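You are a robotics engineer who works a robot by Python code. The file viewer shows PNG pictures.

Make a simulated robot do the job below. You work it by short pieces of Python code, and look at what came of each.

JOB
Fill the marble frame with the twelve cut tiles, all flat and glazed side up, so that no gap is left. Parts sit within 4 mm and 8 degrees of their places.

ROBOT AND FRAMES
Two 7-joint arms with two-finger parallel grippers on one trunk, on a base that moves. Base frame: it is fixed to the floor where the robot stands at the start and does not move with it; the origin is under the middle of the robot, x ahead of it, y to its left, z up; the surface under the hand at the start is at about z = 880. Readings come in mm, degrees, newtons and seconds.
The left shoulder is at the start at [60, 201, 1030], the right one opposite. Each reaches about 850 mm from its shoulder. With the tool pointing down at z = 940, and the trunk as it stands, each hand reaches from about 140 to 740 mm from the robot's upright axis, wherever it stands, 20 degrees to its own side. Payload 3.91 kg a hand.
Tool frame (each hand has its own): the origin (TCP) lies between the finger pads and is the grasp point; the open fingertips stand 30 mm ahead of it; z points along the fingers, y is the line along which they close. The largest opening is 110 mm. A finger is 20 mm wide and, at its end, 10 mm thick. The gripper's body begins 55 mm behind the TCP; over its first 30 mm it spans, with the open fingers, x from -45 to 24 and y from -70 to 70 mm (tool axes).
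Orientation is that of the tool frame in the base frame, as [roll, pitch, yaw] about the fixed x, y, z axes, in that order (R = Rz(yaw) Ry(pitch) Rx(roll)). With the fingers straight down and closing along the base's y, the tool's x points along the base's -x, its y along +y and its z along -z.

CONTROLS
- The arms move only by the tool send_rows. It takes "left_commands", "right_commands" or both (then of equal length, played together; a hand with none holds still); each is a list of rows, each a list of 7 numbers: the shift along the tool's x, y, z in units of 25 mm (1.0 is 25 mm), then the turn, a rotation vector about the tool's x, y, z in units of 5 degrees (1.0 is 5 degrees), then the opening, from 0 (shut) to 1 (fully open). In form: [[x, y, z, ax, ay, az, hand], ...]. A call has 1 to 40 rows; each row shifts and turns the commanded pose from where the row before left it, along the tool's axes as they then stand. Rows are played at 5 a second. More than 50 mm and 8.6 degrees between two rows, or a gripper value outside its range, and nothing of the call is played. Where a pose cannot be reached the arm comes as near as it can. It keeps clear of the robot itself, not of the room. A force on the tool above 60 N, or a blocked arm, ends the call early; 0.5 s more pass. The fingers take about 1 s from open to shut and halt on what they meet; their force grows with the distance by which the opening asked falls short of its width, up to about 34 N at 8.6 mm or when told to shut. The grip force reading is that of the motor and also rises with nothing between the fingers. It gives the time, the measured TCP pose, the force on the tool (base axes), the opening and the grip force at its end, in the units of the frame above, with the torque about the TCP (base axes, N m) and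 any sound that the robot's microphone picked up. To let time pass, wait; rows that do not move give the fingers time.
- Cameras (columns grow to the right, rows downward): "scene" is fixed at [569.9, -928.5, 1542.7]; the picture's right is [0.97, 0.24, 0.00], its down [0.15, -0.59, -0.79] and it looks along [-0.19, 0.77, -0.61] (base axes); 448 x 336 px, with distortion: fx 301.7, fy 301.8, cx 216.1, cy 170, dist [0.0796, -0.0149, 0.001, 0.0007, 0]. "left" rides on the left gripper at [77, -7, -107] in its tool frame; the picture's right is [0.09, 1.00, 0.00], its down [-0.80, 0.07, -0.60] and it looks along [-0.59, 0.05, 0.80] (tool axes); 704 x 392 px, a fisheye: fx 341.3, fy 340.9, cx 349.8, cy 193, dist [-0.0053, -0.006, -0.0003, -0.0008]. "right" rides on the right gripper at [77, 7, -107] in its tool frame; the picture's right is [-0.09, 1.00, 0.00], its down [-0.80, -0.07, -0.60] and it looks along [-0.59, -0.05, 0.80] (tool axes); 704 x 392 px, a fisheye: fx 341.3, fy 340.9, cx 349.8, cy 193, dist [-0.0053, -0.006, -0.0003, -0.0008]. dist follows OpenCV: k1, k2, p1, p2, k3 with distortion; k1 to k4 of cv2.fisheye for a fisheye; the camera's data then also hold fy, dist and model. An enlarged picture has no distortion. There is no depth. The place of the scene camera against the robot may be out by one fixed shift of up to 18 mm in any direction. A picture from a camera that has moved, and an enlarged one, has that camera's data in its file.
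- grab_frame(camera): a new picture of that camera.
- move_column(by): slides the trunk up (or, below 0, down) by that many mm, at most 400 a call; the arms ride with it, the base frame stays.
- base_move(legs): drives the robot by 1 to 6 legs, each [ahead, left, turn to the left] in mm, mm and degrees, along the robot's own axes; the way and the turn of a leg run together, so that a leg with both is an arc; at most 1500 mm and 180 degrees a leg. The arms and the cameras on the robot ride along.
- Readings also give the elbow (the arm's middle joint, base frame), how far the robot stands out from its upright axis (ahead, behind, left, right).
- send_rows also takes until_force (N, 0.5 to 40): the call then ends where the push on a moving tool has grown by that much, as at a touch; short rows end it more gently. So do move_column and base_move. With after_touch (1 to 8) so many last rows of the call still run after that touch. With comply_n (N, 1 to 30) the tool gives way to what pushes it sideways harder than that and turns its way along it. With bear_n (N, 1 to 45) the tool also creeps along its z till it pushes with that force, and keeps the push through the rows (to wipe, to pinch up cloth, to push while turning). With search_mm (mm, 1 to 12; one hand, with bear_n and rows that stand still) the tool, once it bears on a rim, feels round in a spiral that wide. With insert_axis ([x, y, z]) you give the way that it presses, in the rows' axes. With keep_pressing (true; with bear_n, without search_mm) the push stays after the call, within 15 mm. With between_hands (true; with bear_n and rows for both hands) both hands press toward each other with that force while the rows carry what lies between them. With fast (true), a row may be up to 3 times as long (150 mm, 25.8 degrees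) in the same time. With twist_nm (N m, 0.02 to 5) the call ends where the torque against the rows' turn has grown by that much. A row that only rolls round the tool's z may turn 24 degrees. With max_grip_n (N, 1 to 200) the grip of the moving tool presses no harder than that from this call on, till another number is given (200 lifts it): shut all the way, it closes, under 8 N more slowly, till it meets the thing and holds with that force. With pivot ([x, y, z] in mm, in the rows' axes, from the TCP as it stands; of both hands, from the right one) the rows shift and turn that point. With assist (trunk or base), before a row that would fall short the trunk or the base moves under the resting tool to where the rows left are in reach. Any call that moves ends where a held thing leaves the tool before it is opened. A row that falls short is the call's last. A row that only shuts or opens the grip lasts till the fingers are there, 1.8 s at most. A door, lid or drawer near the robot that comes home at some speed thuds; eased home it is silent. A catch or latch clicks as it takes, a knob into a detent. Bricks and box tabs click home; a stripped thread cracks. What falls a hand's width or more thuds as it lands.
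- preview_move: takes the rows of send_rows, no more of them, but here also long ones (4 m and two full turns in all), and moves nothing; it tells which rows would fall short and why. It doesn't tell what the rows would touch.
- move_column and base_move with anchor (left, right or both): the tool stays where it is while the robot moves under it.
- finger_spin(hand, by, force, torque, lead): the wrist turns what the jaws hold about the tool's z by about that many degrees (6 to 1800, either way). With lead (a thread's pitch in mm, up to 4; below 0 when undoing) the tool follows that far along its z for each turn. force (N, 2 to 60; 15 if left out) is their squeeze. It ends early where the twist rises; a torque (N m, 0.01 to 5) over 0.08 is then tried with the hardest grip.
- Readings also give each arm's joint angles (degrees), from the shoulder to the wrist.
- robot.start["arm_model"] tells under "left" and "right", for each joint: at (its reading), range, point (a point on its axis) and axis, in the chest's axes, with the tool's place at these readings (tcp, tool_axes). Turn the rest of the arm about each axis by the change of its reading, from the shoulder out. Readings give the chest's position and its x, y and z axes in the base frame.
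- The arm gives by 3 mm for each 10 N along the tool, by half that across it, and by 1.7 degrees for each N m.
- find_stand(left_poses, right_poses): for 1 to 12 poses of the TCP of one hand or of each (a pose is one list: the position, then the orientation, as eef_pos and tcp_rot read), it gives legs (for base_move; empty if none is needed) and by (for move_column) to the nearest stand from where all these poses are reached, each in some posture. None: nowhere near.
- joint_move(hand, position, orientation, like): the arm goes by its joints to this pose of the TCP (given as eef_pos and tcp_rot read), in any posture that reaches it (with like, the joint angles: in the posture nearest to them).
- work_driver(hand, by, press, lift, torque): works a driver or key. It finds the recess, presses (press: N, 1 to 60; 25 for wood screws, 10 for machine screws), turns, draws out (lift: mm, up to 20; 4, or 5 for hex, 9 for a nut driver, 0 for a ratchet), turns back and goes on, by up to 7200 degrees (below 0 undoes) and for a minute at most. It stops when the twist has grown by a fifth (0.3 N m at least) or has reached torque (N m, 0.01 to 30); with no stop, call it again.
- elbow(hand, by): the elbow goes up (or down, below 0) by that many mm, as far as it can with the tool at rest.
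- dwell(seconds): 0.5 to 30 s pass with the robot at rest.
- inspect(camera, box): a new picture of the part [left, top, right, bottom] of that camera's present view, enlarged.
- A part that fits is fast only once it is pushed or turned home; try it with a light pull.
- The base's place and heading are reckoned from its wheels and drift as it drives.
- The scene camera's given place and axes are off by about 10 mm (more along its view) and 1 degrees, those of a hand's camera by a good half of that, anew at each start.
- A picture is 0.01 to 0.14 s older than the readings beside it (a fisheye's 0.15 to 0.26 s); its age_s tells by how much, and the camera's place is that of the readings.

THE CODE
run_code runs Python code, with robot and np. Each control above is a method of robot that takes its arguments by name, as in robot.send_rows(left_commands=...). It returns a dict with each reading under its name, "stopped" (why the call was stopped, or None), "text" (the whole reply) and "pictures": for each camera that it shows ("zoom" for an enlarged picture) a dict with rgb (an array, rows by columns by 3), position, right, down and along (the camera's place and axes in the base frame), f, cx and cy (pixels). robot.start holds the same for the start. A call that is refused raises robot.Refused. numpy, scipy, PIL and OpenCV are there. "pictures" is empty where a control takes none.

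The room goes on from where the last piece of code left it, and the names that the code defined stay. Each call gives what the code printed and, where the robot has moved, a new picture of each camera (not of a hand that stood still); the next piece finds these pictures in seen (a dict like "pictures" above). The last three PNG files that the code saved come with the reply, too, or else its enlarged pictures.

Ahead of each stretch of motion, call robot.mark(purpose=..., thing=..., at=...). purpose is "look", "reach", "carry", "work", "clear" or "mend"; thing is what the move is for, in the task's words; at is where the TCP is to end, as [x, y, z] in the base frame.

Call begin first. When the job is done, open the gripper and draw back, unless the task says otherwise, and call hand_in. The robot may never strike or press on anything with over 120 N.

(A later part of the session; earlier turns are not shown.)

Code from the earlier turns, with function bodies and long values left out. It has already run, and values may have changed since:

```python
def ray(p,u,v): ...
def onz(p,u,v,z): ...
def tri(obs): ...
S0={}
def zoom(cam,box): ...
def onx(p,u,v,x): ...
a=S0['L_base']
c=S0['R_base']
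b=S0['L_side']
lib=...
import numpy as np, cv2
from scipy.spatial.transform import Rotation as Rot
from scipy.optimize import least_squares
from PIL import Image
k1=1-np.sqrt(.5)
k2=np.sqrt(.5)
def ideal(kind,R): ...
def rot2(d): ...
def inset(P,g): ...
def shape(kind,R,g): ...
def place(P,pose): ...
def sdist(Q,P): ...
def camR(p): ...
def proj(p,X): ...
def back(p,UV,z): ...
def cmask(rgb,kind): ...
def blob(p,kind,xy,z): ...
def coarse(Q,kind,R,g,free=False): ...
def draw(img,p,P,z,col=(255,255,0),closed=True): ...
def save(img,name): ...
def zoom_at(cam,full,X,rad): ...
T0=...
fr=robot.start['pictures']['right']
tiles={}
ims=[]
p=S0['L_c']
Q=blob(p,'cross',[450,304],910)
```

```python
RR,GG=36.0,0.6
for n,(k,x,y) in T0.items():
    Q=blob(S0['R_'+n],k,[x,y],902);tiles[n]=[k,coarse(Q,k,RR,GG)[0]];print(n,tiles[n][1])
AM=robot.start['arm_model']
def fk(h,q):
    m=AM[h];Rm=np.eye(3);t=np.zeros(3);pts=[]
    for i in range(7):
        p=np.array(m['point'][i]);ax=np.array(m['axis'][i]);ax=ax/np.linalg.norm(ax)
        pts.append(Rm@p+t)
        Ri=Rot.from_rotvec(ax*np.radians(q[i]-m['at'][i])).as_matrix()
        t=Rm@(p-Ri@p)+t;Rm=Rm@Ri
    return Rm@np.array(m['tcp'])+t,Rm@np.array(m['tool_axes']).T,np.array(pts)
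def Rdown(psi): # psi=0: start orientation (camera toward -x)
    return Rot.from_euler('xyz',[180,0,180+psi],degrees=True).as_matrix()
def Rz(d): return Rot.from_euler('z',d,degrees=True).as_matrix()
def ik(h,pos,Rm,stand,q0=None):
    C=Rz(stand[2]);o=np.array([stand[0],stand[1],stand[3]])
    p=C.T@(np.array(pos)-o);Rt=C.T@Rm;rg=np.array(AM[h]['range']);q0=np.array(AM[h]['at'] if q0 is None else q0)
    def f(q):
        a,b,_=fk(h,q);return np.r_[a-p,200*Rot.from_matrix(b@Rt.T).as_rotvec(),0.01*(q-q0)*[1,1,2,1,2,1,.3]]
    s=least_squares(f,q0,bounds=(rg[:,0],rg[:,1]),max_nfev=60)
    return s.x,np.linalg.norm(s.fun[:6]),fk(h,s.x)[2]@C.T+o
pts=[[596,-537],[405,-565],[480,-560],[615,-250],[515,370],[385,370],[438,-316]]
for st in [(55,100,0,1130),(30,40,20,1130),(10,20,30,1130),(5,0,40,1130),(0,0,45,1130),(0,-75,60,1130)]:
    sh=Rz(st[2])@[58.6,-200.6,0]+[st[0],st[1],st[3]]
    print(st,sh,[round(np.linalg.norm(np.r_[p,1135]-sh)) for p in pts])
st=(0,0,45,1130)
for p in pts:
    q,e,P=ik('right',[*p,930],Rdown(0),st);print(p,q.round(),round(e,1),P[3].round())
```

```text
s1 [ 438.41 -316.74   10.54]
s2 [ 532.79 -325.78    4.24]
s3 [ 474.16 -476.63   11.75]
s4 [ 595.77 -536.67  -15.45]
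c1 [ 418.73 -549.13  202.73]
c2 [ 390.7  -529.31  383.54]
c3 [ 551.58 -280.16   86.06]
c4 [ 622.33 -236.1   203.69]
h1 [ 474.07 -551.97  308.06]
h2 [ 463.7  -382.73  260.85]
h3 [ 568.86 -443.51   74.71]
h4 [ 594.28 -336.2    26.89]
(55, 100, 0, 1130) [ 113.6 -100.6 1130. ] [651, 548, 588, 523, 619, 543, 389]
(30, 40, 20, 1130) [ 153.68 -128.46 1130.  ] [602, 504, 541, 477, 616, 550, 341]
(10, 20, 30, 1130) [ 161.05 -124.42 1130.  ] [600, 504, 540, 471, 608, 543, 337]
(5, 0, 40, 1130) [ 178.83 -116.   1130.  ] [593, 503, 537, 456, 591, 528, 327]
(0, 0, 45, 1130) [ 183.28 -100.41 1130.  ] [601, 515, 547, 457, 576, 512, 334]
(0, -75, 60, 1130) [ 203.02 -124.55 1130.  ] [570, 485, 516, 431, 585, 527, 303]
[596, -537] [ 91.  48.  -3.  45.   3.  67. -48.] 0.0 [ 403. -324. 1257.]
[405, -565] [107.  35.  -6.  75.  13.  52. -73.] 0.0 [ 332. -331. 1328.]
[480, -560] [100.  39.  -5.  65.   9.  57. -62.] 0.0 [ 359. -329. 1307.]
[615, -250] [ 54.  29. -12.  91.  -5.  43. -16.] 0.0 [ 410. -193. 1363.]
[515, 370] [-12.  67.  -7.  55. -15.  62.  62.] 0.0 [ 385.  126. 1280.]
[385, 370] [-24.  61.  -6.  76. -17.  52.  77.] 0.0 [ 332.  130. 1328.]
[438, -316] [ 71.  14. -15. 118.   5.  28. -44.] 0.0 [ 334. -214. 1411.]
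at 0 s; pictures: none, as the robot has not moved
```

```python
last=robot.start
LOG=[]
def upd(r):
    global last
    if 'right_eef_pos' in r or 'left_eef_pos' in r:
        last={**last,**r}
    LOG.append({k:v for k,v in r.items() if k!='pictures'}); return r
def pose(h='right'):
    return np.array(last[h+'_eef_pos'],float),Rot.from_euler('xyz',last[h+'_tcp_rot'],degrees=True).as_matrix()
def psi_of(Rm): return np.degrees(np.arctan2(-Rm[1,0],-Rm[0,0]))
def rows_from(p0,R0,seq):
    rows=[];p,Rm=p0,R0
    for P,Rn,w in seq:
        rows.append([*(Rm.T@(P-p)/25),*(np.degrees(Rot.from_matrix(Rm.T@Rn).as_rotvec())/5),float(np.clip(w/110,0,1))]);p,Rm=P,Rn
    return [[float(x) for x in r] for r in rows]
def ease(n,ramp=3):
    v=np.minimum(1,np.minimum(np.arange(n)+.6,n-np.arange(n)-.4)/ramp);return np.cumsum(v)/v.sum()
def path(p0,R0,p1,R1,w0,w1,ctrl=(),vmax=44,amax=8,ramp=3,rwin=(0,1),wwin=(0,1),nmin=2):
    C=np.array([p0,*ctrl,p1],float)
    from scipy.interpolate import BSpline
    k=min(3,len(C)-1);kn=np.r_[[0]*k,np.linspace(0,1,len(C)-k+1),[1]*k]
    D=BSpline(kn,C,k)(np.linspace(0,1,600));s=np.r_[0,np.cumsum(np.linalg.norm(np.diff(D,axis=0),axis=1))]+np.linspace(0,1e-9,600)
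    a0=psi_of(R0);tilt=Rot.from_matrix(R0@Rdown(a0).T).as_rotvec()
    if np.isscalar(R1): a1=R1;tilt1=np.zeros(3)
    else: a1=psi_of(R1);tilt1=Rot.from_matrix(R1@Rdown(a1).T).as_rotvec()
    for n in range(nmin,41):
        u=ease(n,ramp);seq=[]
        for t in u:
            P=np.array([np.interp(t*s[-1],s,D[:,i]) for i in range(3)])
            tr=np.clip((t-rwin[0])/(rwin[1]-rwin[0]),0,1);tw=np.clip((t-wwin[0])/(wwin[1]-wwin[0]),0,1)
            seq.append((P,Rot.from_rotvec(tilt*(1-tr)+tilt1*tr).as_matrix()@Rdown(a0+(a1-a0)*tr),w0+(w1-w0)*tw))
        rows=rows_from(p0,R0,seq);A=np.array(rows)
        if np.linalg.norm(A[:,:3],axis=1).max()*25<=vmax and np.linalg.norm(A[:,3:6],axis=1).max()*5<=amax: return rows,seq
    raise Exception('too long')
def show(r,h='right'):
    print('stopped:',r['stopped'],'| t',r.get('clock'),'| pos',r.get(h+'_eef_pos'),'rot',r.get(h+'_tcp_rot'),'F',r.get(h+'_contact_force'),'w',r.get(h+'_width'),'gf',r.get(h+'_gripper_force'),'q',r.get(h+'_joint angles'))
p0,R0=pose('left')
rows,seq=path(p0,R0,[330,320,1142],0,110,110)
print(len(rows),robot.preview_move(left_commands=rows)['text'])
robot.mark(purpose='clear',thing='left hand, out of the way of the tiles',at=[330,320,1142])
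r=upd(robot.send_rows(left_commands=rows));print(r['text'])
fl=r['pictures']['left']
S0['L_top']=zoom_at('left',fl,[450,304,910],110)
```

```text
11 every row is in reach
clock: 3.2
left_eef_pos: [330.1, 320.0, 1143.4]
left_tcp_rot: [179.9, 0.0, -179.9]
left_contact_force: [0.2, 0.2, 0.4]
left_torque: [0.02, -0.01, 0.0]
left_width: 109.9
left_gripper_force: 0.1
left_joint angles: [-21.3, -7.7, -18.7, 96.5, -22.6, 91.8, 2.2]
left_elbow: [16.8, 331.5, 1340.8]
right_eef_pos: [395.5, -377.0, 1173.5]
right_tcp_rot: [179.9, -0.2, -180.0]
right_contact_force: [0.1, 0.3, 0.4]
right_torque: [-0.01, 0.0, -0.03]
right_width: 109.9
right_gripper_force: 0.1
right_joint angles: [-3.6, 5.2, -12.9, 75.2, -18.7, 96.1, -11.8]
right_elbow: [89.3, -312.9, 1345.2]
left joints allow a turn about the tool's z of: [180.0, -170.0]
trunk travel left (down, up): [-474.0, 116.0]
robot x, y, heading: [1.1, 3.6, 0.1]
stands out: [441.0, 287.0, 394.0, 448.0]
chest position: [1.3, -0.0, 1030.0]
chest axes: [[1.0, 0.0, -0.001], [0.0, 1.0, 0.0001], [0.001, -0.0001, 1.0]]
Traceback (most recent call last):
  File "code11", line 43, in <module>
    fl=r['pictures']['left']
       ~~~~~~~~~~~~~^^^^^^^^
KeyError: 'left'
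at 3 s; pictures: scene, left
```

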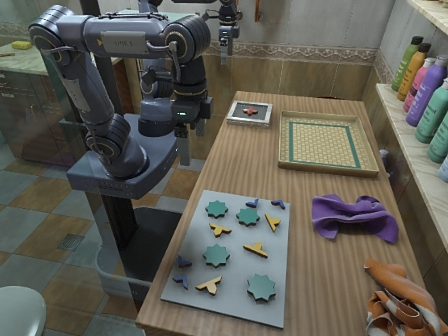

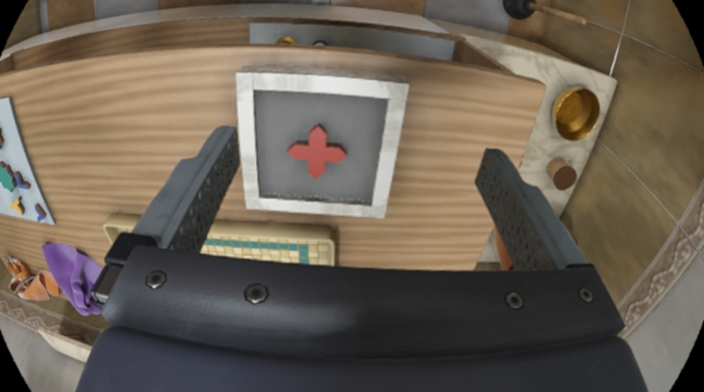

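```python
fl=seen['left']
S0['L_top']=zoom_at('left',fl,[450,304,910],110)
S0['L_dr']=zoom('left',[100,0,620,100])
p=S0['L_top'];Q=blob(p,'cross',[450,304],910);print(coarse(Q,'cross',35,.7,True))
print(r['pictures'].keys())
```

```text
(array([450.54, 294.9 ,  -0.23,  36.2 ,   0.67]), np.float64(0.1478214923503317))
dict_keys([])
at 3 s; pictures: 037_zoom.png, 038_zoom.png
```

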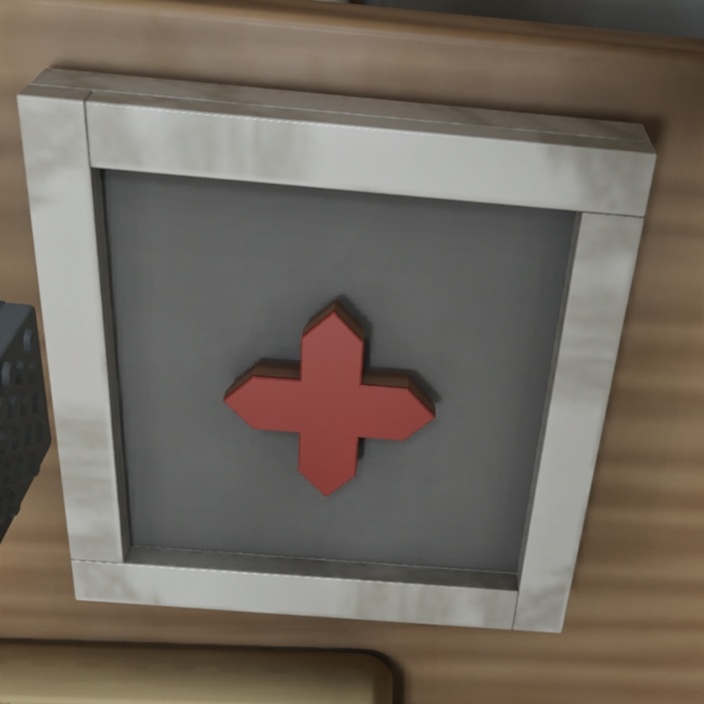

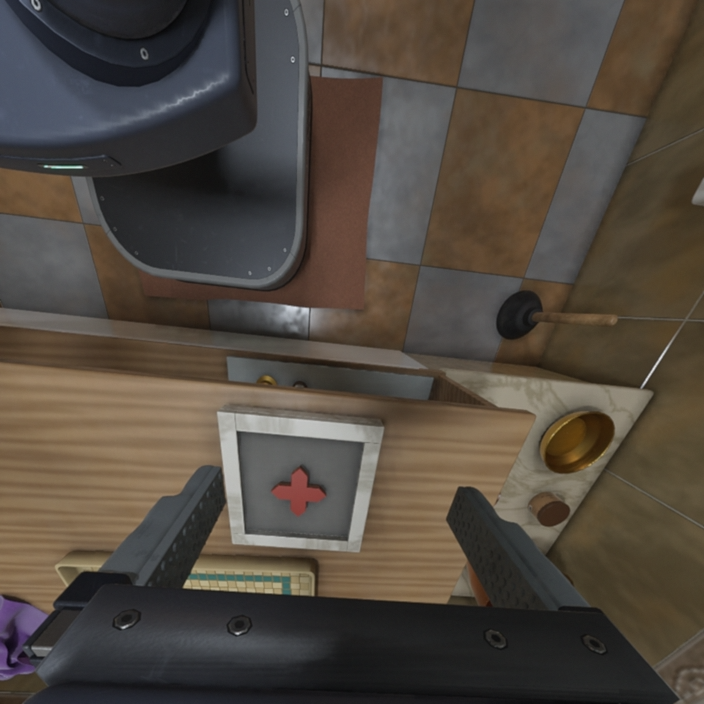

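```python
a=zoom('right',[185,145,255,215]);b=zoom('right',[455,122,525,192])
S0['R_fa']=a;S0['R_fb']=b
p0,R0=pose('right')
print(R0.T@(a['position']-p0),R0.T@camR(a))
ims=[]
for p,s in((a,-1),(b,1)):
    im=p['rgb'].copy()
    P=np.array([[10,s*55,0],[10,s*55,30],[-10,s*55,30],[-10,s*55,0]])@R0.T+p0
    draw(im,p,P,0);print(proj(p,P));ims.append(np.clip(im*1.6,0,255).astype(np.uint8))
save(np.hstack(ims),'f.png')
```

```text
[  77.07    5.79 -106.72] [[-0.09 -0.8  -0.59]
 [ 1.   -0.07 -0.05]
 [ 0.   -0.6   0.8 ]]
[[310.56 349.17]
 [486.46  60.38]
 [581.89 344.51]
 [437.17 657.66]]
[[356.65 378.79]
 [164.27 106.34]
 [119.95 412.53]
 [287.47 715.8 ]]
at 3 s; pictures: f.png
```

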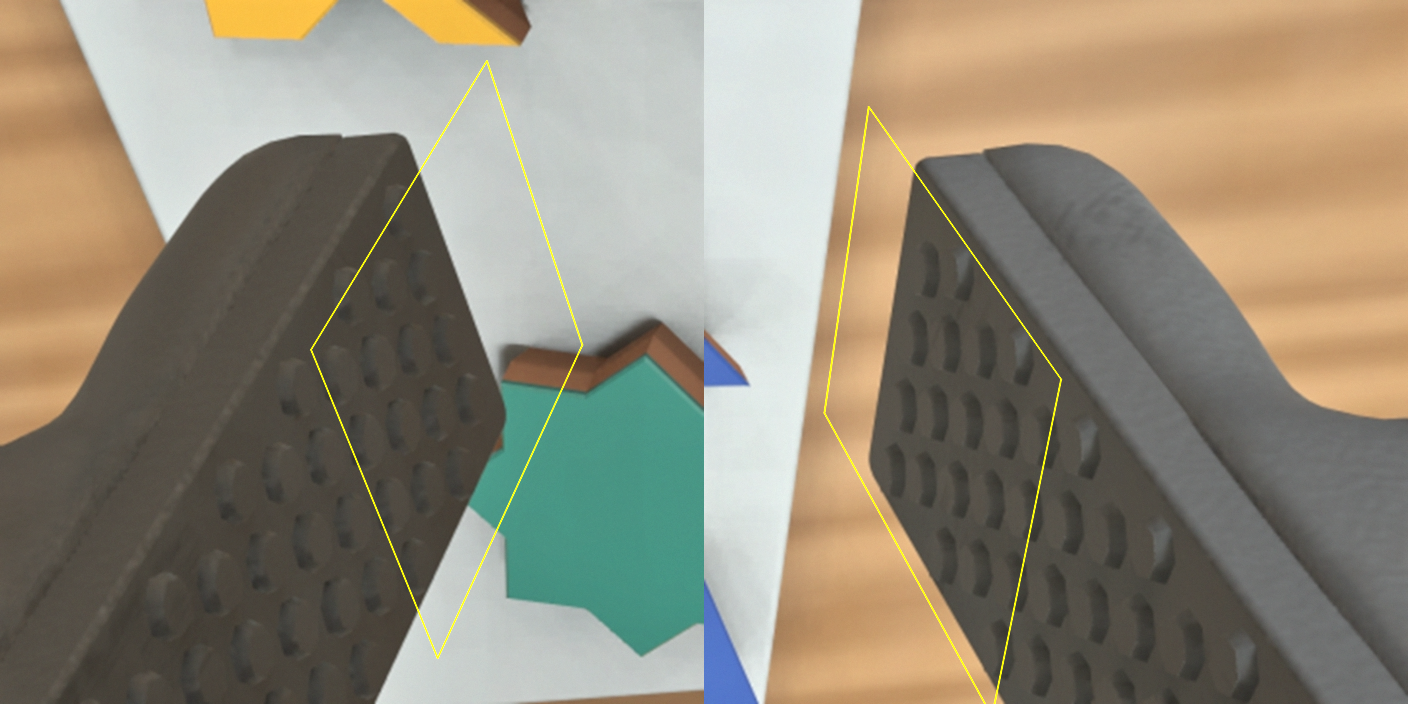

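```python
g=robot.grab_frame(camera='right');print(g.keys(),g['text']);fr=g['pictures']['right'];print(fr['position'],a['position'])
ps=np.array(robot.start['right_eef_pos']);Rs=Rot.from_euler('xyz',robot.start['right_tcp_rot'],degrees=True).as_matrix();f0=robot.start['pictures']['right']
print(Rs.T@(f0['position']-ps),(Rs.T@camR(f0)).round(4).tolist())
def orth(M):
    U,_,V=np.linalg.svd(M);return U@V
tN=Rs.T@(f0['position']-ps);RN=orth(Rs.T@camR(f0))
FL=[(a,-1,'tip',[(409,145),(505,406)]),(a,-1,'far',[(502,441),(377,702)]),(a,-1,'near',[(398,147),(57,700)]),
    (b,1,'tip',[(210,170),(165,455)]),(b,1,'far',[(169,480),(298,702)]),(b,1,'near',[(218,166),(659,702)])]
def fres(x,hw=10):
    t=tN+x[:3];Rc=Rot.from_rotvec(np.radians(x[3:6])).as_matrix()@RN;out=[]
    for p,s,k,uv in FL:
        for u,v in uv:
            d=Rc@[(u-p['cx'])/p['f'],(v-p['cy'])/p['f'],1]
            P0,e=({'tip':([0,s*55,30],[1,0,0]),'far':([-hw,s*55,0],[0,0,1]),'near':([hw,s*55,0],[0,0,1])})[k]
            n=np.cross(d,e);n/=np.linalg.norm(n);out.append(n@(P0-t))
    return np.array(out)
s=least_squares(lambda x:np.r_[fres(x,x[6])/.2,x[:3]/5,x[3:6]/.4],[0,0,0,0,0,0,10.]);print(s.x,fres(s.x,s.x[6]))
```

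```text
dict_keys(['stopped', 'text', 'taken', 'pictures']) taken
[ 318.8 -371.4 1280.5] [ 318.8 -371.4 1280.5]
[  77.07    6.79 -106.92] [[-0.0891, -0.799, -0.5947], [0.996, -0.0714, -0.0533], [0.0001, -0.5971, 0.8021]]
[-3.31 -2.78  9.94 -0.96  0.73 -0.11  9.83] [ 0.09 -0.06  0.03  0.21 -0.15 -0.13 -0.03  0.01  0.02  0.25  0.18 -0.48]
at 3 s; pictures: none, as the robot has not moved
```

```python
robot.mark(purpose='reach',thing='cut tiles (stand from which tiles and frame are in reach)',at=[395,-378,1173])
r=upd(robot.base_move(legs=[[0,0,40]],anchor='right'));print(r['text'])
```

```text
clock: 9.3
left_eef_pos: [53.3, 455.5, 1143.4]
left_tcp_rot: [179.9, -0.1, -140.8]
left_contact_force: [-0.8, 0.0, -0.4]
left_torque: [0.0, 0.01, 0.0]
left_width: 109.9
left_gripper_force: 0.0
left_joint angles: [-21.3, -7.7, -18.7, 96.6, -22.5, 91.7, 2.3]
left_elbow: [-193.9, 268.2, 1338.8]
right_eef_pos: [390.3, -383.7, 1173.5]
right_tcp_rot: [179.8, -0.4, 179.1]
right_contact_force: [-0.5, -0.3, 1.2]
right_torque: [-0.02, 0.0, 0.02]
right_width: 109.9
right_gripper_force: 0.0
right_joint angles: [17.7, -24.8, -38.6, 82.5, -26.5, 98.8, -24.1]
right_elbow: [108.2, -252.9, 1330.1]
trunk travel left (down, up): [-474.0, 116.0]
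robot x, y, heading: [-0.8, 0.5, 39.3]
stands out: [374.0, 287.0, 394.0, 604.0]
chest position: [1.9, -1.1, 1030.4]
chest axes: [[0.7751, 0.6318, -0.0002], [-0.6318, 0.7751, 0.0002], [0.0003, -0.0001, 1.0]]
at 9 s; pictures: scene, right, left
```

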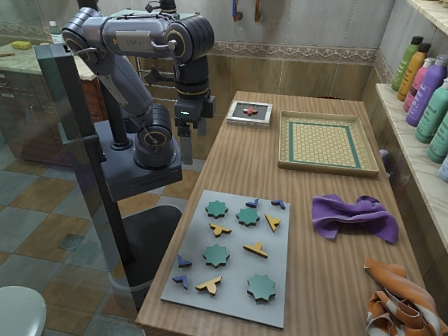

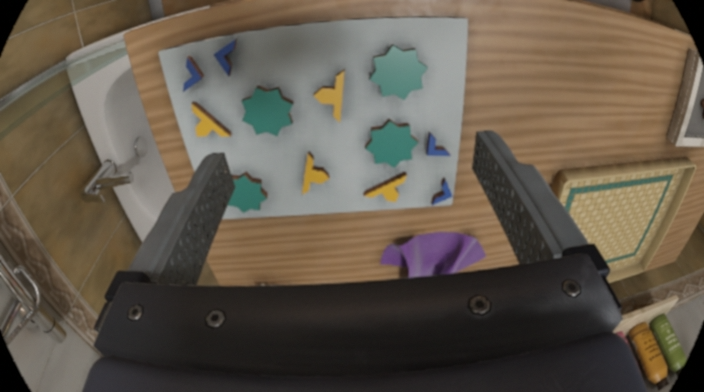

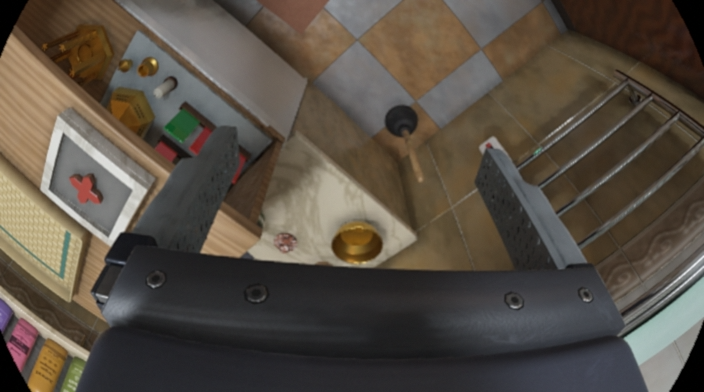

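```python
lib2=r'''
def toolpose(p):
    Rt=orth(camR(p))@RN.T; return np.array(p['position'])-Rt@tN,Rt
def corr(p,x=None):
    x=CAL if x is None else x
    pt,Rt=toolpose(p);Rc=Rt@Rot.from_rotvec(np.radians(x[3:6])).as_matrix()@RN
    return {**p,'position':pt+Rt@(tN+x[:3]),'right':Rc[:,0],'down':Rc[:,1],'along':Rc[:,2],'tool':(pt,Rt)}
def score(rgb,kind):
    f=cv2.GaussianBlur(rgb.astype(np.float32),(0,0),0.9);R,G,B=f[...,0],f[...,1],f[...,2];S=R+G+B+15
    if kind=='star': return np.minimum((G-R)/S,(G-B)/S*3+.12)
    if kind=='half': return np.minimum((G-B)/S-0.6*np.maximum(R-G,0)/S,(R-G)/S*4+.05)
    if kind=='corner': return np.minimum((B-G)/S,(B-R)/S)
    if kind=='cross': return (R-G)/S-1.2*np.maximum(G-B,0)/S
def occl(pc,w,held=None,pad=1.2):
    pt,Rt=pc['tool'];m=np.zeros(pc['rgb'].shape[:2],np.uint8);hs=[]
    for s in (-1,1):
        hs.append(np.array([[x,s*y,z] for x in(-10-pad,10+pad) for y in (w/2-pad,w/2+11+pad) for z in(30+pad,-5)])@Rt.T+pt)
        hs.append(np.array([[x,s*y,z] for x in(-11-pad,11+pad) for y in (w/2-pad,w/2+17+pad) for z in(8,-55)])@Rt.T+pt)
    hs.append(np.array([[x,y,z] for x in(-45,26) for y in (-72,72) for z in(-54,-60)])@Rt.T+pt)
    if held is not None: hs.append(held)
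    for H in hs:
        cv2.fillConvexPoly(m,cv2.convexHull(np.clip(proj(pc,H),-2e4,2e4).astype(np.int32)),1)
    return m
def edges(p,kind,pose0,z,w,held=None,band=4.):
    pc=corr(p);sc=score(p['rgb'],kind);oc=occl(pc,w,held);H,W=sc.shape
    P=place(shape(kind,RR,GG),pose0);inn=np.zeros((H,W),np.uint8)
    cv2.fillPoly(inn,[proj(pc,np.c_[P,np.full(len(P),z)]).astype(np.int32)],1)
    v=sc[(inn>0)&(oc==0)]
    if len(v)<200: return np.zeros((0,2))
    th=.5*np.percentile(v,65)
    m=cv2.morphologyEx((sc>th).astype(np.uint8),cv2.MORPH_OPEN,np.ones((3,3),np.uint8))
    cs,_=cv2.findContours(m,cv2.RETR_EXTERNAL,cv2.CHAIN_APPROX_NONE)
    cs=[c[:,0] for c in cs if cv2.contourArea(c)>200]
    if not cs: return np.zeros((0,2))
    U=np.vstack(cs);U=U[(oc[U[:,1],U[:,0]]==0)&(U.min(1)>2)&(U[:,0]<W-3)&(U[:,1]<H-3)]
    gy,gx=np.gradient(sc);g=np.c_[gx[U[:,1],U[:,0]],gy[U[:,1],U[:,0]]];gn=np.linalg.norm(g,axis=1)+1e-9
    U=U-g/gn[:,None]*np.clip((sc[U[:,1],U[:,0]]-th)/gn,0,1)[:,None]
    if len(U)==0: return U
    return U[np.abs(sdist(back(pc,U,z)[:,:2],P))<band]
def fitpose(p,U,kind,pose0,z,freez=False):
    pc=corr(p);P=shape(kind,RR,GG);U=U[::max(1,len(U)//300)]
    f=lambda x:sdist(back(pc,U,x[3] if freez else z)[:,:2],place(P,x))
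    x=[*pose0[:3],z] if freez else list(pose0[:3])
    for fs in (1.5,.4,.15): x=least_squares(f,x,loss='cauchy',f_scale=fs).x
    e=f(x);ok=np.abs(e)<.4
    return x,U[ok],np.sqrt(np.mean(e[ok]**2)),ok.mean()
def measure(full,kind,pose0,z,w,held=None,band=5.,rad=None):
    P=place(shape(kind,RR,GG),pose0);c=(P.max(0)+P.min(0))/2
    rad=rad or np.linalg.norm(P-c,axis=1).max()+band
    p=zoom_at('right',corr(full),[*c,z],rad)
    U=edges(p,kind,pose0,z,w,held,band)
    if len(U)<60: return None
    x,U,e,fr=fitpose(p,U,kind,pose0,z)
    U=edges(p,kind,x,z,w,held,1.8)
    if len(U)<60: return None
    xz,Uz,ez,frz=fitpose(p,U,kind,x,z,True)
    x,_,e,fr=fitpose(p,U,kind,x,z)
    return dict(p=p,kind=kind,x=x,xz=xz,U=Uz,e=ez,fr=frz,z=z,w=w)
def vis(m,size=352):
    im=m['p']['rgb'].copy();draw(im,corr(m['p']),place(shape(m['kind'],RR,GG),m['x']),m['z'],(255,255,255))
    for u in m['U']: cv2.circle(im,(int(round(u[0])),int(round(u[1]))),1,(255,0,255),-1)
    return cv2.resize(im,(size,size),interpolation=cv2.INTER_AREA)
def sheet(ims,name,n=4):
    ims=list(ims)
    while len(ims)>n and len(ims)%n: ims.append(np.zeros_like(ims[0]))
    save(np.vstack([np.hstack(ims[i:i+n]) for i in range(0,len(ims),n)]),name)
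'''
open('lib2.py','w').write(lib2);exec(lib2)
CAL=s.x[:6].copy();RR,GG=35.,.6;ZT=901.
OBS=[];VIEW=0
full=robot.grab_frame(camera='right')['pictures']['right'];print(toolpose(full)[0])
ims=[]
for n,(k,x) in tiles.items():
    P=place(shape(k,RR,GG),x);p=zoom_at('right',corr(full),[*P.mean(0),ZT],55)
    x0=coarse(blob(corr(p),k,P.mean(0),ZT),k,RR,GG)[0]
    m=measure(full,k,x0,ZT,110);m.update(name=n,view=VIEW);OBS.append(m);ims.append(vis(m))
    print(n,m['x'],m['xz'],round(m['e'],2),round(m['fr'],2));tiles[n][1]=m['x']
sheet(ims,'fit.png')
```

```text
[ 388.34 -382.45 1172.15]
s1 [ 420.87 -326.85    8.17] [ 422.04 -326.31    8.3   897.58] 0.12 0.92
s2 [ 512.47 -338.72   47.42] [ 516.38 -337.62   47.4   892.46] 0.14 1.0
s3 [ 451.55 -482.18    9.91] [ 454.   -484.41   10.13  892.63] 0.11 1.0
s4 [ 563.34 -542.27   27.32] [ 573.11 -547.44   27.88  887.3 ] 0.12 1.0
c1 [ 395.68 -550.14  201.7 ] [ 397.12 -553.8   201.6   893.61] 0.07 1.0
c2 [ 369.8  -530.95  382.77] [ 371.05 -534.41  382.13  891.88] 0.04 1.0
c3 [ 531.35 -295.03   84.08] [ 536.87 -292.78   84.26  891.57] 0.05 1.0
c4 [ 600.05 -255.06  201.37] [ 607.84 -251.81  201.29  890.91] 0.1 1.0
h1 [ 448.05 -553.9   306.73] [ 450.53 -556.89  306.67  894.63] 0.1 1.0
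h2 [ 444.12 -391.6   259.17] [ 445.66 -391.77  259.21  896.08] 0.12 1.0
h3 [ 542.09 -452.78   73.03] [ 546.61 -454.18   73.12  893.47] 0.13 1.0
h4 [ 569.38 -349.97  384.44] [ 575.17 -349.55  384.6   892.83] 0.11 1.0
at 9 s; pictures: fit.png
```

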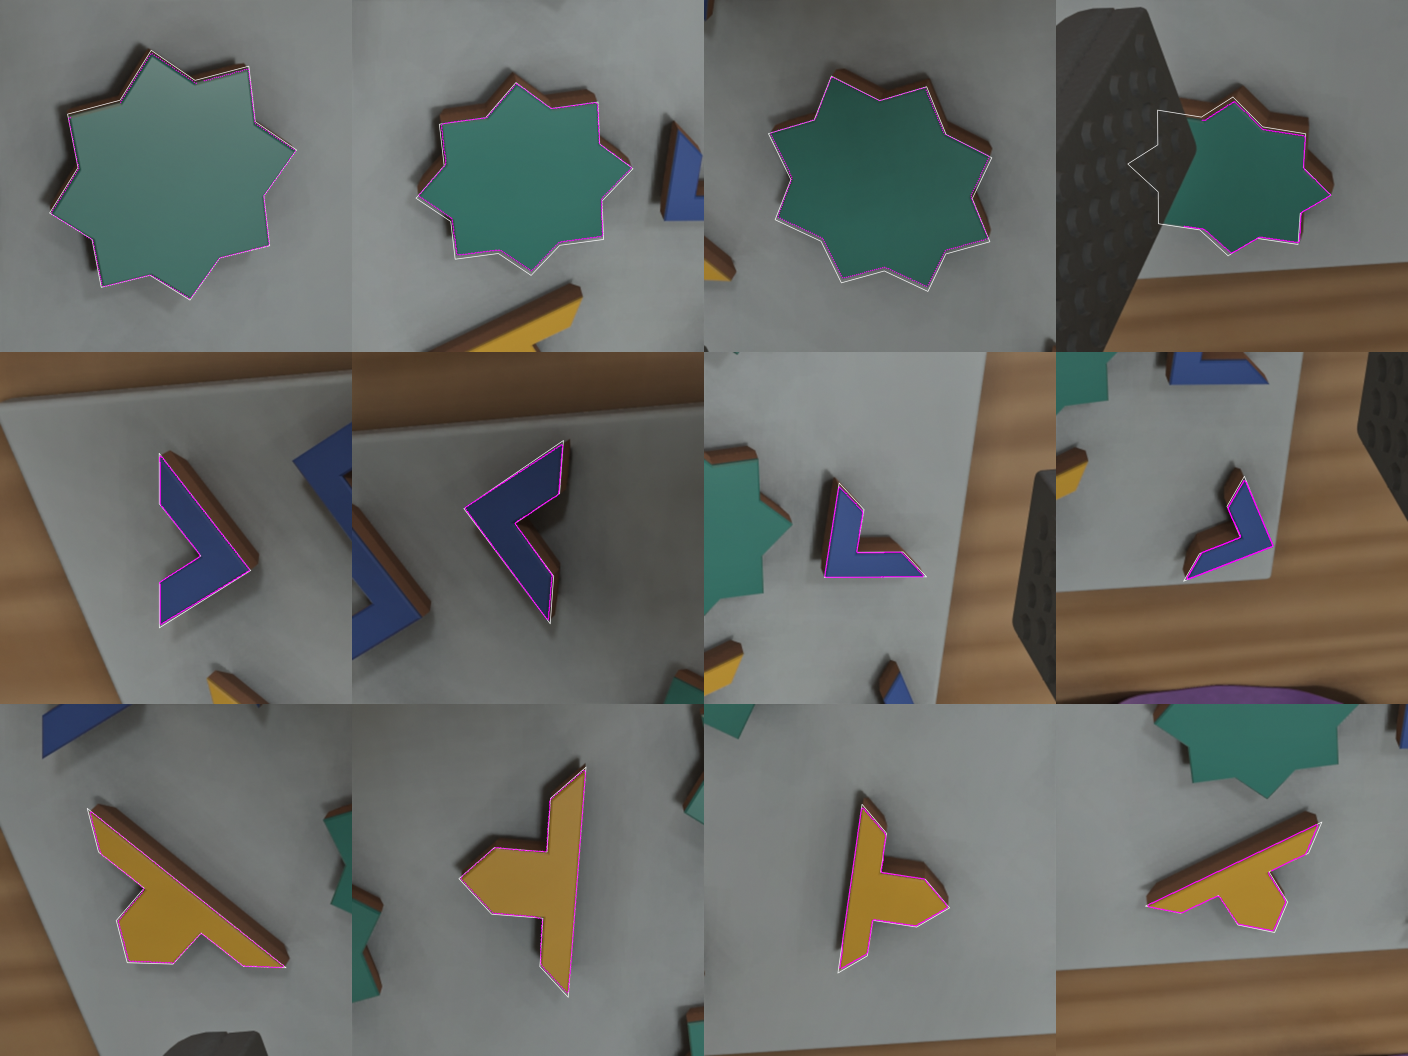

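```python
for m in OBS: tiles[m['name']][1]=fitpose(m['p'],m['U'],m['kind'],m['xz'][:3],897)[0]
GW={'star':59.,'half':19.3,'corner':9.05}
def grasp(kind,x,opt):
    # returns xy, psi
    if kind=='star': return np.array(x[:2]),x[2]+22.5+45*opt
    if kind=='half': return place(np.array([[21.6,0]]),x)[0],x[2]+180*opt
    if kind=='corner': return place(np.array([[21.6,5.13] if opt%2==0 else [5.13,21.6]]),x)[0],x[2]+90*opt
wrap=lambda a,c=0,m=360:(a-c+m/2)%m-m/2+c
def room(n,xy,psi,w,others=None):
    g=np.array([[a,s*b] for s in(-1,1) for a in np.linspace(-10,10,9) for b in np.linspace(w/2,w/2+10,5)])
    Q=place(g,[*xy,psi])
    return min((sdist(Q,place(shape(k,RR,GG),x)).min().round(1),o) for o,(k,x) in tiles.items() if o!=n and (others is None or o in others))
for n,(k,x) in tiles.items():
    print(n,x,[(o,round(wrap(grasp(k,x,o)[1])),room(n,*grasp(k,x,o),GW[k]+16)) for o in {'star':(-2,-1,0,1),'half':(0,),'corner':(0,1)}[k]])
def move(p1,psi,w1,ctrl=(),w0=None,start=None,prev=True,kw={},**k):
    global WCMD
    p0,R0=start or pose()
    rows,seq=path(p0,R0,np.array(p1,float),psi,WCMD if w0 is None else w0,w1,ctrl,**k)
    if prev:
        t=robot.preview_move(right_commands=rows)['text']
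        if 'every row is in reach' not in t: print(t);raise Exception('unreachable')
    r=upd(robot.send_rows(right_commands=rows,**kw));WCMD=w1;print(len(rows),'rows',end=' ');show(r);return r
WCMD=110
xy,psi=grasp('star',tiles['s1'][1],0)
robot.mark(purpose='reach',thing='star tile',at=[*xy,924])
r=move([*xy,972],wrap(psi),78,ctrl=[[*xy,1060]])
```

```text
s1 [ 422.21 -326.23    8.3 ] [(-2, -59, (np.float64(21.5), 's2')), (-1, -14, (np.float64(12.6), 'h2')), (0, 31, (np.float64(18.4), 'h2')), (1, 76, (np.float64(12.0), 's2'))]
s2 [ 514.28 -338.14   47.29] [(-2, -20, (np.float64(-2.1), 'c3')), (-1, 25, (np.float64(0.4), 'c3')), (0, 70, (np.float64(7.7), 'h4')), (1, 115, (np.float64(1.0), 'h4'))]
s3 [ 452.68 -483.27   10.07] [(-2, -57, (np.float64(15.3), 'c2')), (-1, -12, (np.float64(15.8), 'h2')), (0, 33, (np.float64(10.1), 'h1')), (1, 78, (np.float64(34.7), 'c2'))]
s4 [ 566.15 -543.74   27.42] [(-2, -40, (np.float64(40.2), 'h3')), (-1, 5, (np.float64(33.2), 'h3')), (0, 50, (np.float64(46.3), 's3')), (1, 95, (np.float64(41.1), 'h1'))]
c1 [ 396.47 -552.11  201.65] [(0, -158, (np.float64(11.2), 'c2')), (1, -68, (np.float64(0.3), 'h1'))]
c2 [ 370.25 -532.44  382.22] [(0, 22, (np.float64(11.3), 'c1')), (1, 112, (np.float64(33.9), 's3'))]
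c3 [ 533.69 -294.11   84.08] [(0, 84, (np.float64(18.0), 'c4')), (1, 174, (np.float64(-3.7), 's2'))]
c4 [ 603.11 -253.75  201.41] [(0, -159, (np.float64(32.9), 'c3')), (1, -69, (np.float64(35.3), 'h4'))]
h1 [ 449.69 -555.71  306.69] [(0, -53, (np.float64(26.2), 'c1'))]
h2 [ 445.35 -391.73  259.18] [(0, -101, (np.float64(25.6), 's3'))]
h3 [ 544.39 -453.52   73.05] [(0, 73, (np.float64(44.5), 's2'))]
h4 [ 572.27 -349.9   384.48] [(0, 24, (np.float64(27.9), 's2'))]
8 rows stopped: None | t 11.3 | pos [423.8, -327.1, 972.8] rot [-180.0, -0.1, -148.9] F [0.8, 0.9, 0.6] w 78.9 gf 0.1 q [2.7, -18.3, -58.9, 113.5, -28.7, 60.4, -43.6]
at 11 s; pictures: scene, right
```

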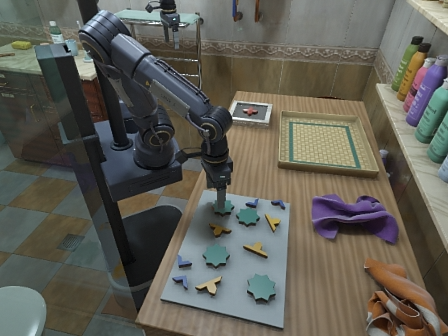

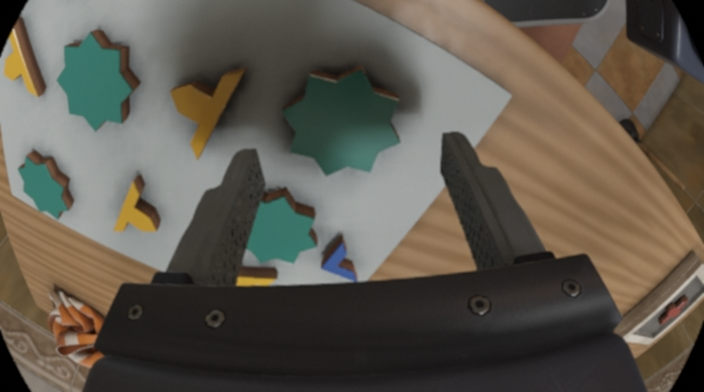

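```python
def grab():
    global VIEW
    VIEW+=1
    return robot.grab_frame(camera='right')['pictures']['right']
full=grab();print(toolpose(full)[0],Rot.from_matrix(toolpose(full)[1]).as_euler('xyz',degrees=True))
ims=[]
for n in ['s1','s2','s3','s4','h2','h3','c3']:
    k,x=tiles[n]
    m=measure(full,k,x,897,78,band=9);m.update(name=n,view=VIEW);OBS.append(m);ims.append(vis(m))
    print(n,m['x'],m['xz'],round(m['e'],2),round(m['fr'],2))
sheet(ims,'fit.png')
def fingerpics(full,w):
    pc=corr(full);pt,Rt=pc['tool'];out=[];ims=[]
    for s in (-1,1):
        uv=proj(pc,Rt@[0,s*w/2,18]+pt)[0];p=zoom('right',[uv[0]-35,uv[1]-35,uv[0]+35,uv[1]+35]);out.append(p)
        im=np.clip(p['rgb']*1.6,0,255).astype(np.uint8)
        P=np.array([[10,s*w/2,0],[10,s*w/2,30],[-10,s*w/2,30],[-10,s*w/2,0]])@Rt.T+pt
        draw(im,corr(p),P,0);ims.append(im)
    save(np.hstack(ims),'f.png');return out
FP2=fingerpics(full,78.9)
```

```text
[ 423.58 -325.95  972.19] [-179.99   -0.22 -148.93]
s1 [ 431.4  -326.03    8.48] [ 430.63 -326.4     8.74  898.38] 0.11 0.86
s2 [ 522.17 -339.09   47.4 ] [ 522.38 -339.04   47.44  896.78] 0.12 1.0
s3 [ 461.01 -486.51   10.3 ] [ 460.5  -485.85   10.56  897.93] 0.15 0.97
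s4 [ 576.67 -546.32   28.41] [ 577.18 -546.72   28.32  896.61] 0.14 0.82
h2 [ 453.31 -393.84  259.76] [ 452.5  -393.47  259.64  898.43] 0.1 0.9
h3 [ 553.76 -455.27   73.46] [ 553.61 -455.21   73.47  897.13] 0.17 0.97
c3 [ 542.25 -294.63   84.18] [ 544.38 -293.63   84.18  894.59] 0.04 0.95
at 11 s; pictures: fit.png, f.png
```

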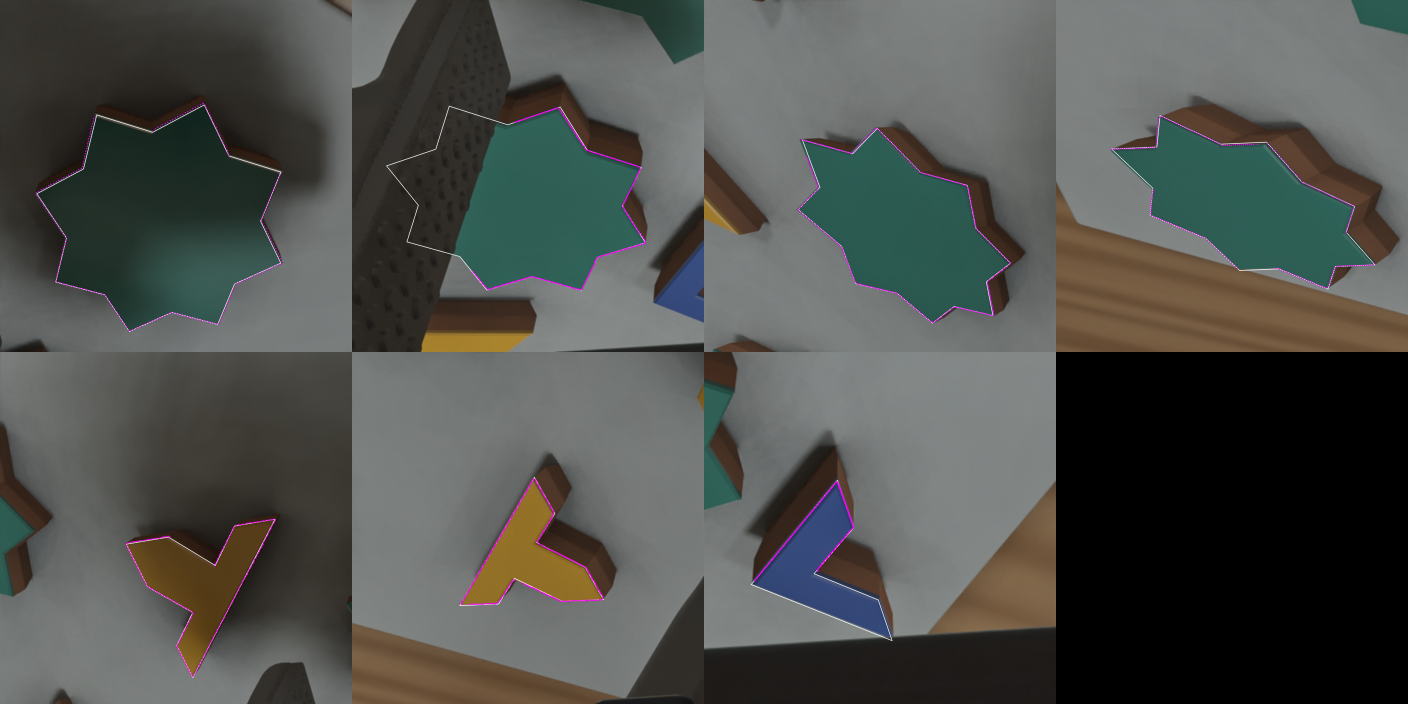

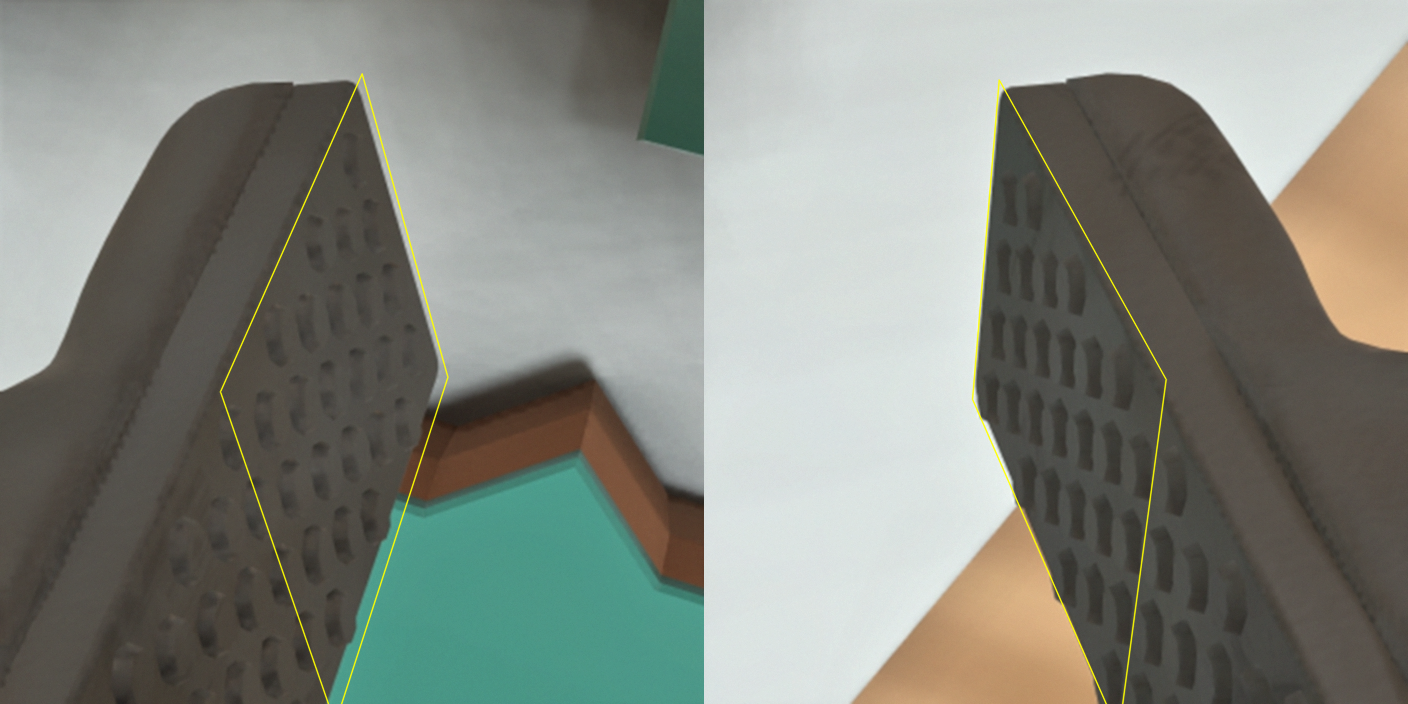

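```python
a2,b2=FP2
FL=[(a,-1,109.9,'tip',[(409,145),(505,406)]),(a,-1,109.9,'far',[(502,441),(377,702)]),(a,-1,109.9,'near',[(398,147),(57,700)]),
    (b,1,109.9,'tip',[(210,170),(165,455)]),(b,1,109.9,'far',[(169,480),(298,702)]),(b,1,109.9,'near',[(218,166),(659,702)]),
    (a2,-1,78.9,'tip',[(359,92),(438,360)]),(a2,-1,78.9,'far',[(436,385),(328,702)]),(a2,-1,78.9,'near',[(350,92),(72,700)]),
    (b2,1,78.9,'tip',[(296,100),(271,385)]),(b2,1,78.9,'far',[(274,405),(410,702)]),(b2,1,78.9,'near',[(304,96),(636,702)])]
def fres(x,hw=10,dl=.7):
    t=tN+x[:3];Rc=Rot.from_rotvec(np.radians(x[3:6])).as_matrix()@RN;out=[]
    for p,s,w,k,uv in FL:
        y=s*(w/2+dl)
        for u,v in uv:
            d=Rc@[(u-p['cx'])/p['f'],(v-p['cy'])/p['f'],1]
            P0,e=({'tip':([0,y,29.9],[1,0,0]),'far':([-hw,y,0],[0,0,1]),'near':([hw,y,0],[0,0,1])})[k]
            n=np.cross(d,e);n/=np.linalg.norm(n);out.append(n@(P0-t)*(.5 if k=='near' else 1))
    return np.array(out)
TG=1.0
def eres(o,D,P,z,tg):
    # o camera place, D rays; edge residuals, near edges are seen at the glaze's lower rim
    Q=(o+D*((z-tg/2-o[2])/D[:,2])[:,None])[:,:2]
    e=np.roll(P,-1,0)-P;t=np.clip(((Q[:,None]-P)*e).sum(2)/(e*e).sum(1),0.02,.98)
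    i=np.linalg.norm(Q[:,None]-(P+t[...,None]*e),axis=2).argmin(1)
    n=np.c_[e[:,1],-e[:,0]];n/=np.linalg.norm(n,axis=1)[:,None];n=n[i]
    zz=z-tg*((n*D[:,:2]).sum(1)<0)
    Q=(o+D*((zz-o[2])/D[:,2])[:,None])[:,:2]
    return ((Q-P[i])*n).sum(1)
def crays(p,U): return np.c_[(U[:,0]-p['cx'])/p['f'],(U[:,1]-p['cy'])/p['f'],np.ones(len(U))]
def fitpose(p,U,kind,pose0,z,freez=False):
    pc=corr(p);P=shape(kind,RR,GG);U=U[::max(1,len(U)//300)];D=crays(p,U)@camR(pc).T
    f0=lambda x:sdist(back(pc,U,x[3] if freez else z)[:,:2],place(P,x))
    f=lambda x:eres(pc['position'],D,place(P,x),x[3] if freez else z,TG)
    x=[*pose0[:3],z] if freez else list(pose0[:3])
    x=least_squares(f0,x,loss='cauchy',f_scale=1.5).x
    for fs in (.5,.15): x=least_squares(f,x,loss='cauchy',f_scale=fs).x
    e=f(x);ok=np.abs(e)<.45
    return x,U[ok],np.sqrt(np.mean(e[ok]**2)),ok.mean()
for m in OBS:
    U=edges(m['p'],m['kind'],m['xz'][:3],m['xz'][3],m['w'],None,1.8)
    m['xz'],m['U'],m['e'],m['fr']=fitpose(m['p'],U,m['kind'],m['xz'][:3],m['xz'][3],True)
print([(round(m['e'],2),round(m['fr'],2)) for m in OBS])
def bundle(OBS,npts=50,verbose=True):
    names=sorted({m['name'] for m in OBS});views=sorted({m['view'] for m in OBS})
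    pre=[]
    for m in OBS:
        U=m['U'][np.linspace(0,len(m['U'])-1,npts).astype(int)];pre.append((crays(m['p'],U),*toolpose(m['p']),names.index(m['name']),views.index(m['view']),m['kind'],m.get('lvl',0)))
    x0=np.r_[CAL,9.9,.7,RR,GG,TG,ZT,ZF,np.concatenate([[m for m in OBS if m['name']==n][-1]['x'][:3] for n in names]),np.zeros(6*len(views))]
    a0=13;b0=a0+3*len(names)
    def f(x,fs):
        out=[];Rc=Rot.from_rotvec(np.radians(x[3:6])).as_matrix()@RN;V=x[b0:].reshape(-1,6);RV=Rot.from_rotvec(np.radians(V[:,3:])).as_matrix()
        sh={k:shape(k,x[8],x[9]) for k in('star','half','corner','cross')}
        for D,pt,Rt,i,j,k,lv in pre:
            Rt2=RV[j]@Rt;o=pt+V[j,:3]+Rt2@(tN+x[:3])
            e=eres(o,D@(Rt2@Rc).T,place(sh[k],x[a0+3*i:a0+3*i+3]),x[11+lv],x[10])
            out.append(np.sign(e)*fs*np.sqrt(2*(np.sqrt(1+(e/fs)**2)-1))/.25)
        return np.r_[np.concatenate(out),fres(x,x[6],x[7])/.25,x[:3]/6,x[3:6]/.6,(x[6]-9.9)/.2,(x[7]-.6)/.4,(x[12]-ZF)/30,(V/[.6,.6,.6,.12,.12,.12]).ravel()]
    s=least_squares(f,x0,args=(3.,),max_nfev=15,x_scale='jac');s=least_squares(f,s.x,args=(.2,),max_nfev=12,x_scale='jac');x=s.x
    sd=np.sqrt(np.diag(np.linalg.pinv(s.jac.T@s.jac)))
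    if verbose:
        print('CAL',x[:6],'sd',sd[:6]);print('hw,dl,R,g,tg,ZT,ZF',x[6:13],'sd',sd[6:13]);print('views',x[b0:].reshape(-1,6));print('rms',np.sqrt(np.mean(s.fun[:npts*len(pre)]**2))*.25,'fing',np.abs(fres(x,x[6],x[7])).max())
    return x,{n:x[a0+3*i:a0+3*i+3] for i,n in enumerate(names)},dict(zip(views,x[b0:].reshape(-1,6)))
ZT=898.;ZF=915.
CAL0=CAL.copy();CAL=np.array([-1.5,-2.5,8,-.9,-.3,-.1])
for m in OBS: 
    xz=m['xz'];c=back(corr(m['p']),proj(corr(m['p'],CAL0),[xz[0],xz[1],xz[3]]),ZT)[0]
    m['x']=fitpose(m['p'],m['U'],m['kind'],[c[0],c[1],xz[2]],ZT)[0];print(m['name'],m['x'])
X,TP,VV=bundle(OBS)
```

```text
[(np.float64(0.15), np.float64(0.92)), (np.float64(0.21), np.float64(0.98)), (np.float64(0.17), np.float64(1.0)), (np.float64(0.16), np.float64(0.93)), (np.float64(0.13), np.float64(1.0)), (np.float64(0.11), np.float64(1.0)), (np.float64(0.14), np.float64(1.0)), (np.float64(0.16), np.float64(1.0)), (np.float64(0.16), np.float64(0.99)), (np.float64(0.15), np.float64(1.0)), (np.float64(0.17), np.float64(1.0)), (np.float64(0.16), np.float64(0.99)), (np.float64(0.12), np.float64(0.85)), (np.float64(0.14), np.float64(0.96)), (np.float64(0.2), np.float64(0.99)), (np.float64(0.19), np.float64(0.82)), (np.float64(0.1), np.float64(0.89)), (np.float64(0.15), np.float64(0.97)), (np.float64(0.05), np.float64(0.95))]
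s1 [ 428.23 -325.82    8.35]
s2 [ 521.65 -337.83   47.36]
s3 [ 458.87 -484.58    9.97]
s4 [ 575.48 -546.43   27.62]
c1 [ 402.26 -554.07  200.99]
c2 [ 375.58 -533.89  381.87]
c3 [ 541.6  -293.09   84.17]
c4 [ 612.91 -251.97  201.68]
h1 [ 456.25 -558.01  306.19]
h2 [ 451.61 -392.17  259.21]
h3 [ 552.94 -454.9    73.05]
h4 [ 581.81 -349.65  384.77]
s1 [ 434.13 -324.57    8.18]
s2 [ 527.56 -337.25   47.49]
s3 [ 463.2  -487.28   10.1 ]
s4 [ 582.06 -549.24   27.57]
h2 [ 455.59 -393.64  259.84]
h3 [ 559.51 -456.63   73.12]
c3 [ 547.96 -291.65   84.52]
CAL [-0.49 -1.03  9.46 -0.52 -0.27  0.25] sd [0.5  0.41 0.75 0.09 0.1  0.19]
hw,dl,R,g,tg,ZT,ZF [  9.96   0.81  34.46   0.69   0.66 904.1  915.  ] sd [ 0.14  0.27  0.15  0.02  0.07  1.42 30.  ]
views [[ 1.25  0.32 -0.22  0.02 -0.17  0.02]
 [-1.24 -0.32  0.22 -0.08  0.06 -0.06]]
rms 0.15660661539012638 fing 0.5482126200377931
at 11 s; pictures: none, as the robot has not moved
```

```python
def adopt(X,TP):
    global CAL,RR,GG,TG,ZT,ZF
    CAL=X[:6].copy();RR,GG,TG,ZT,ZF=X[8:13]
    for m in OBS:
        if m['name'] in TP: m['x']=TP[m['name']].copy()
adopt(X,TP)
for m in OBS:
    xz=fitpose(m['p'],m['U'],m['kind'],m['x'],ZT,True)[0]
    U=edges(m['p'],m['kind'],xz[:3],xz[3],m['w'],None,1.8)
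    m['xz'],m['U'],m['e'],m['fr']=fitpose(m['p'],U,m['kind'],xz[:3],xz[3],True);print(m['name'],m['xz'],round(m['e'],2),round(m['fr'],2))
X,TP,VV=bundle(OBS);adopt(X,TP)
m=OBS[12];sheet([vis(m,704),np.clip(m['p']['rgb']*2.,0,255).astype(np.uint8)],'a.png')
p=zoom_at('right',corr(full),[440,-460,897],28);S0['R_prof']=p;save(p['rgb'],'b.png')
```

```text
s1 [ 423.94 -329.1     8.09  906.6 ] 0.09 0.93
s2 [ 516.29 -340.86   47.14  903.73] 0.08 1.0
s3 [ 454.19 -484.38    9.72  904.09] 0.06 1.0
s4 [ 569.91 -546.62   27.44  902.35] 0.05 1.0
c1 [ 398.4  -552.65  200.84  903.43] 0.05 1.0
c2 [ 372.42 -532.9   381.51  902.48] 0.04 1.0
c3 [ 537.14 -296.86   84.01  901.92] 0.05 1.0
c4 [ 608.16 -256.39  201.46  900.85] 0.09 1.0
h1 [ 451.07 -556.29  306.    904.82] 0.06 0.99
h2 [ 446.33 -393.37  258.88  907.19] 0.16 1.0
h3 [ 545.29 -455.43   72.79  905.89] 0.12 0.99
h4 [ 574.99 -352.95  384.71  903.84] 0.06 1.0
s1 [ 429.25 -327.11    8.41  904.11] 0.11 0.85
s2 [ 518.76 -340.26   47.34  904.63] 0.05 1.0
s3 [ 457.9  -483.96    9.77  903.21] 0.05 1.0
s4 [ 571.31 -543.68   27.26  904.72] 0.18 0.96
h2 [ 450.25 -392.91  259.14  904.25] 0.1 0.89
h3 [ 549.74 -454.49   72.79  904.22] 0.1 1.0
c3 [ 541.78 -295.23   84.26  901.47] 0.08 1.0
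CAL [-0.4  -1.    9.48 -0.51 -0.3   0.25] sd [0.5  0.41 0.75 0.09 0.1  0.19]
hw,dl,R,g,tg,ZT,ZF [  9.96   0.82  34.46   0.7    0.71 904.2  915.  ] sd [ 0.14  0.27  0.15  0.02  0.07  1.42 30.  ]
views [[ 1.24  0.38 -0.24  0.02 -0.16  0.01]
 [-1.24 -0.38  0.24 -0.06  0.04 -0.05]]
rms 0.1603128040478832 fing 0.5585620038452296
at 11 s; pictures: a.png, b.png
```

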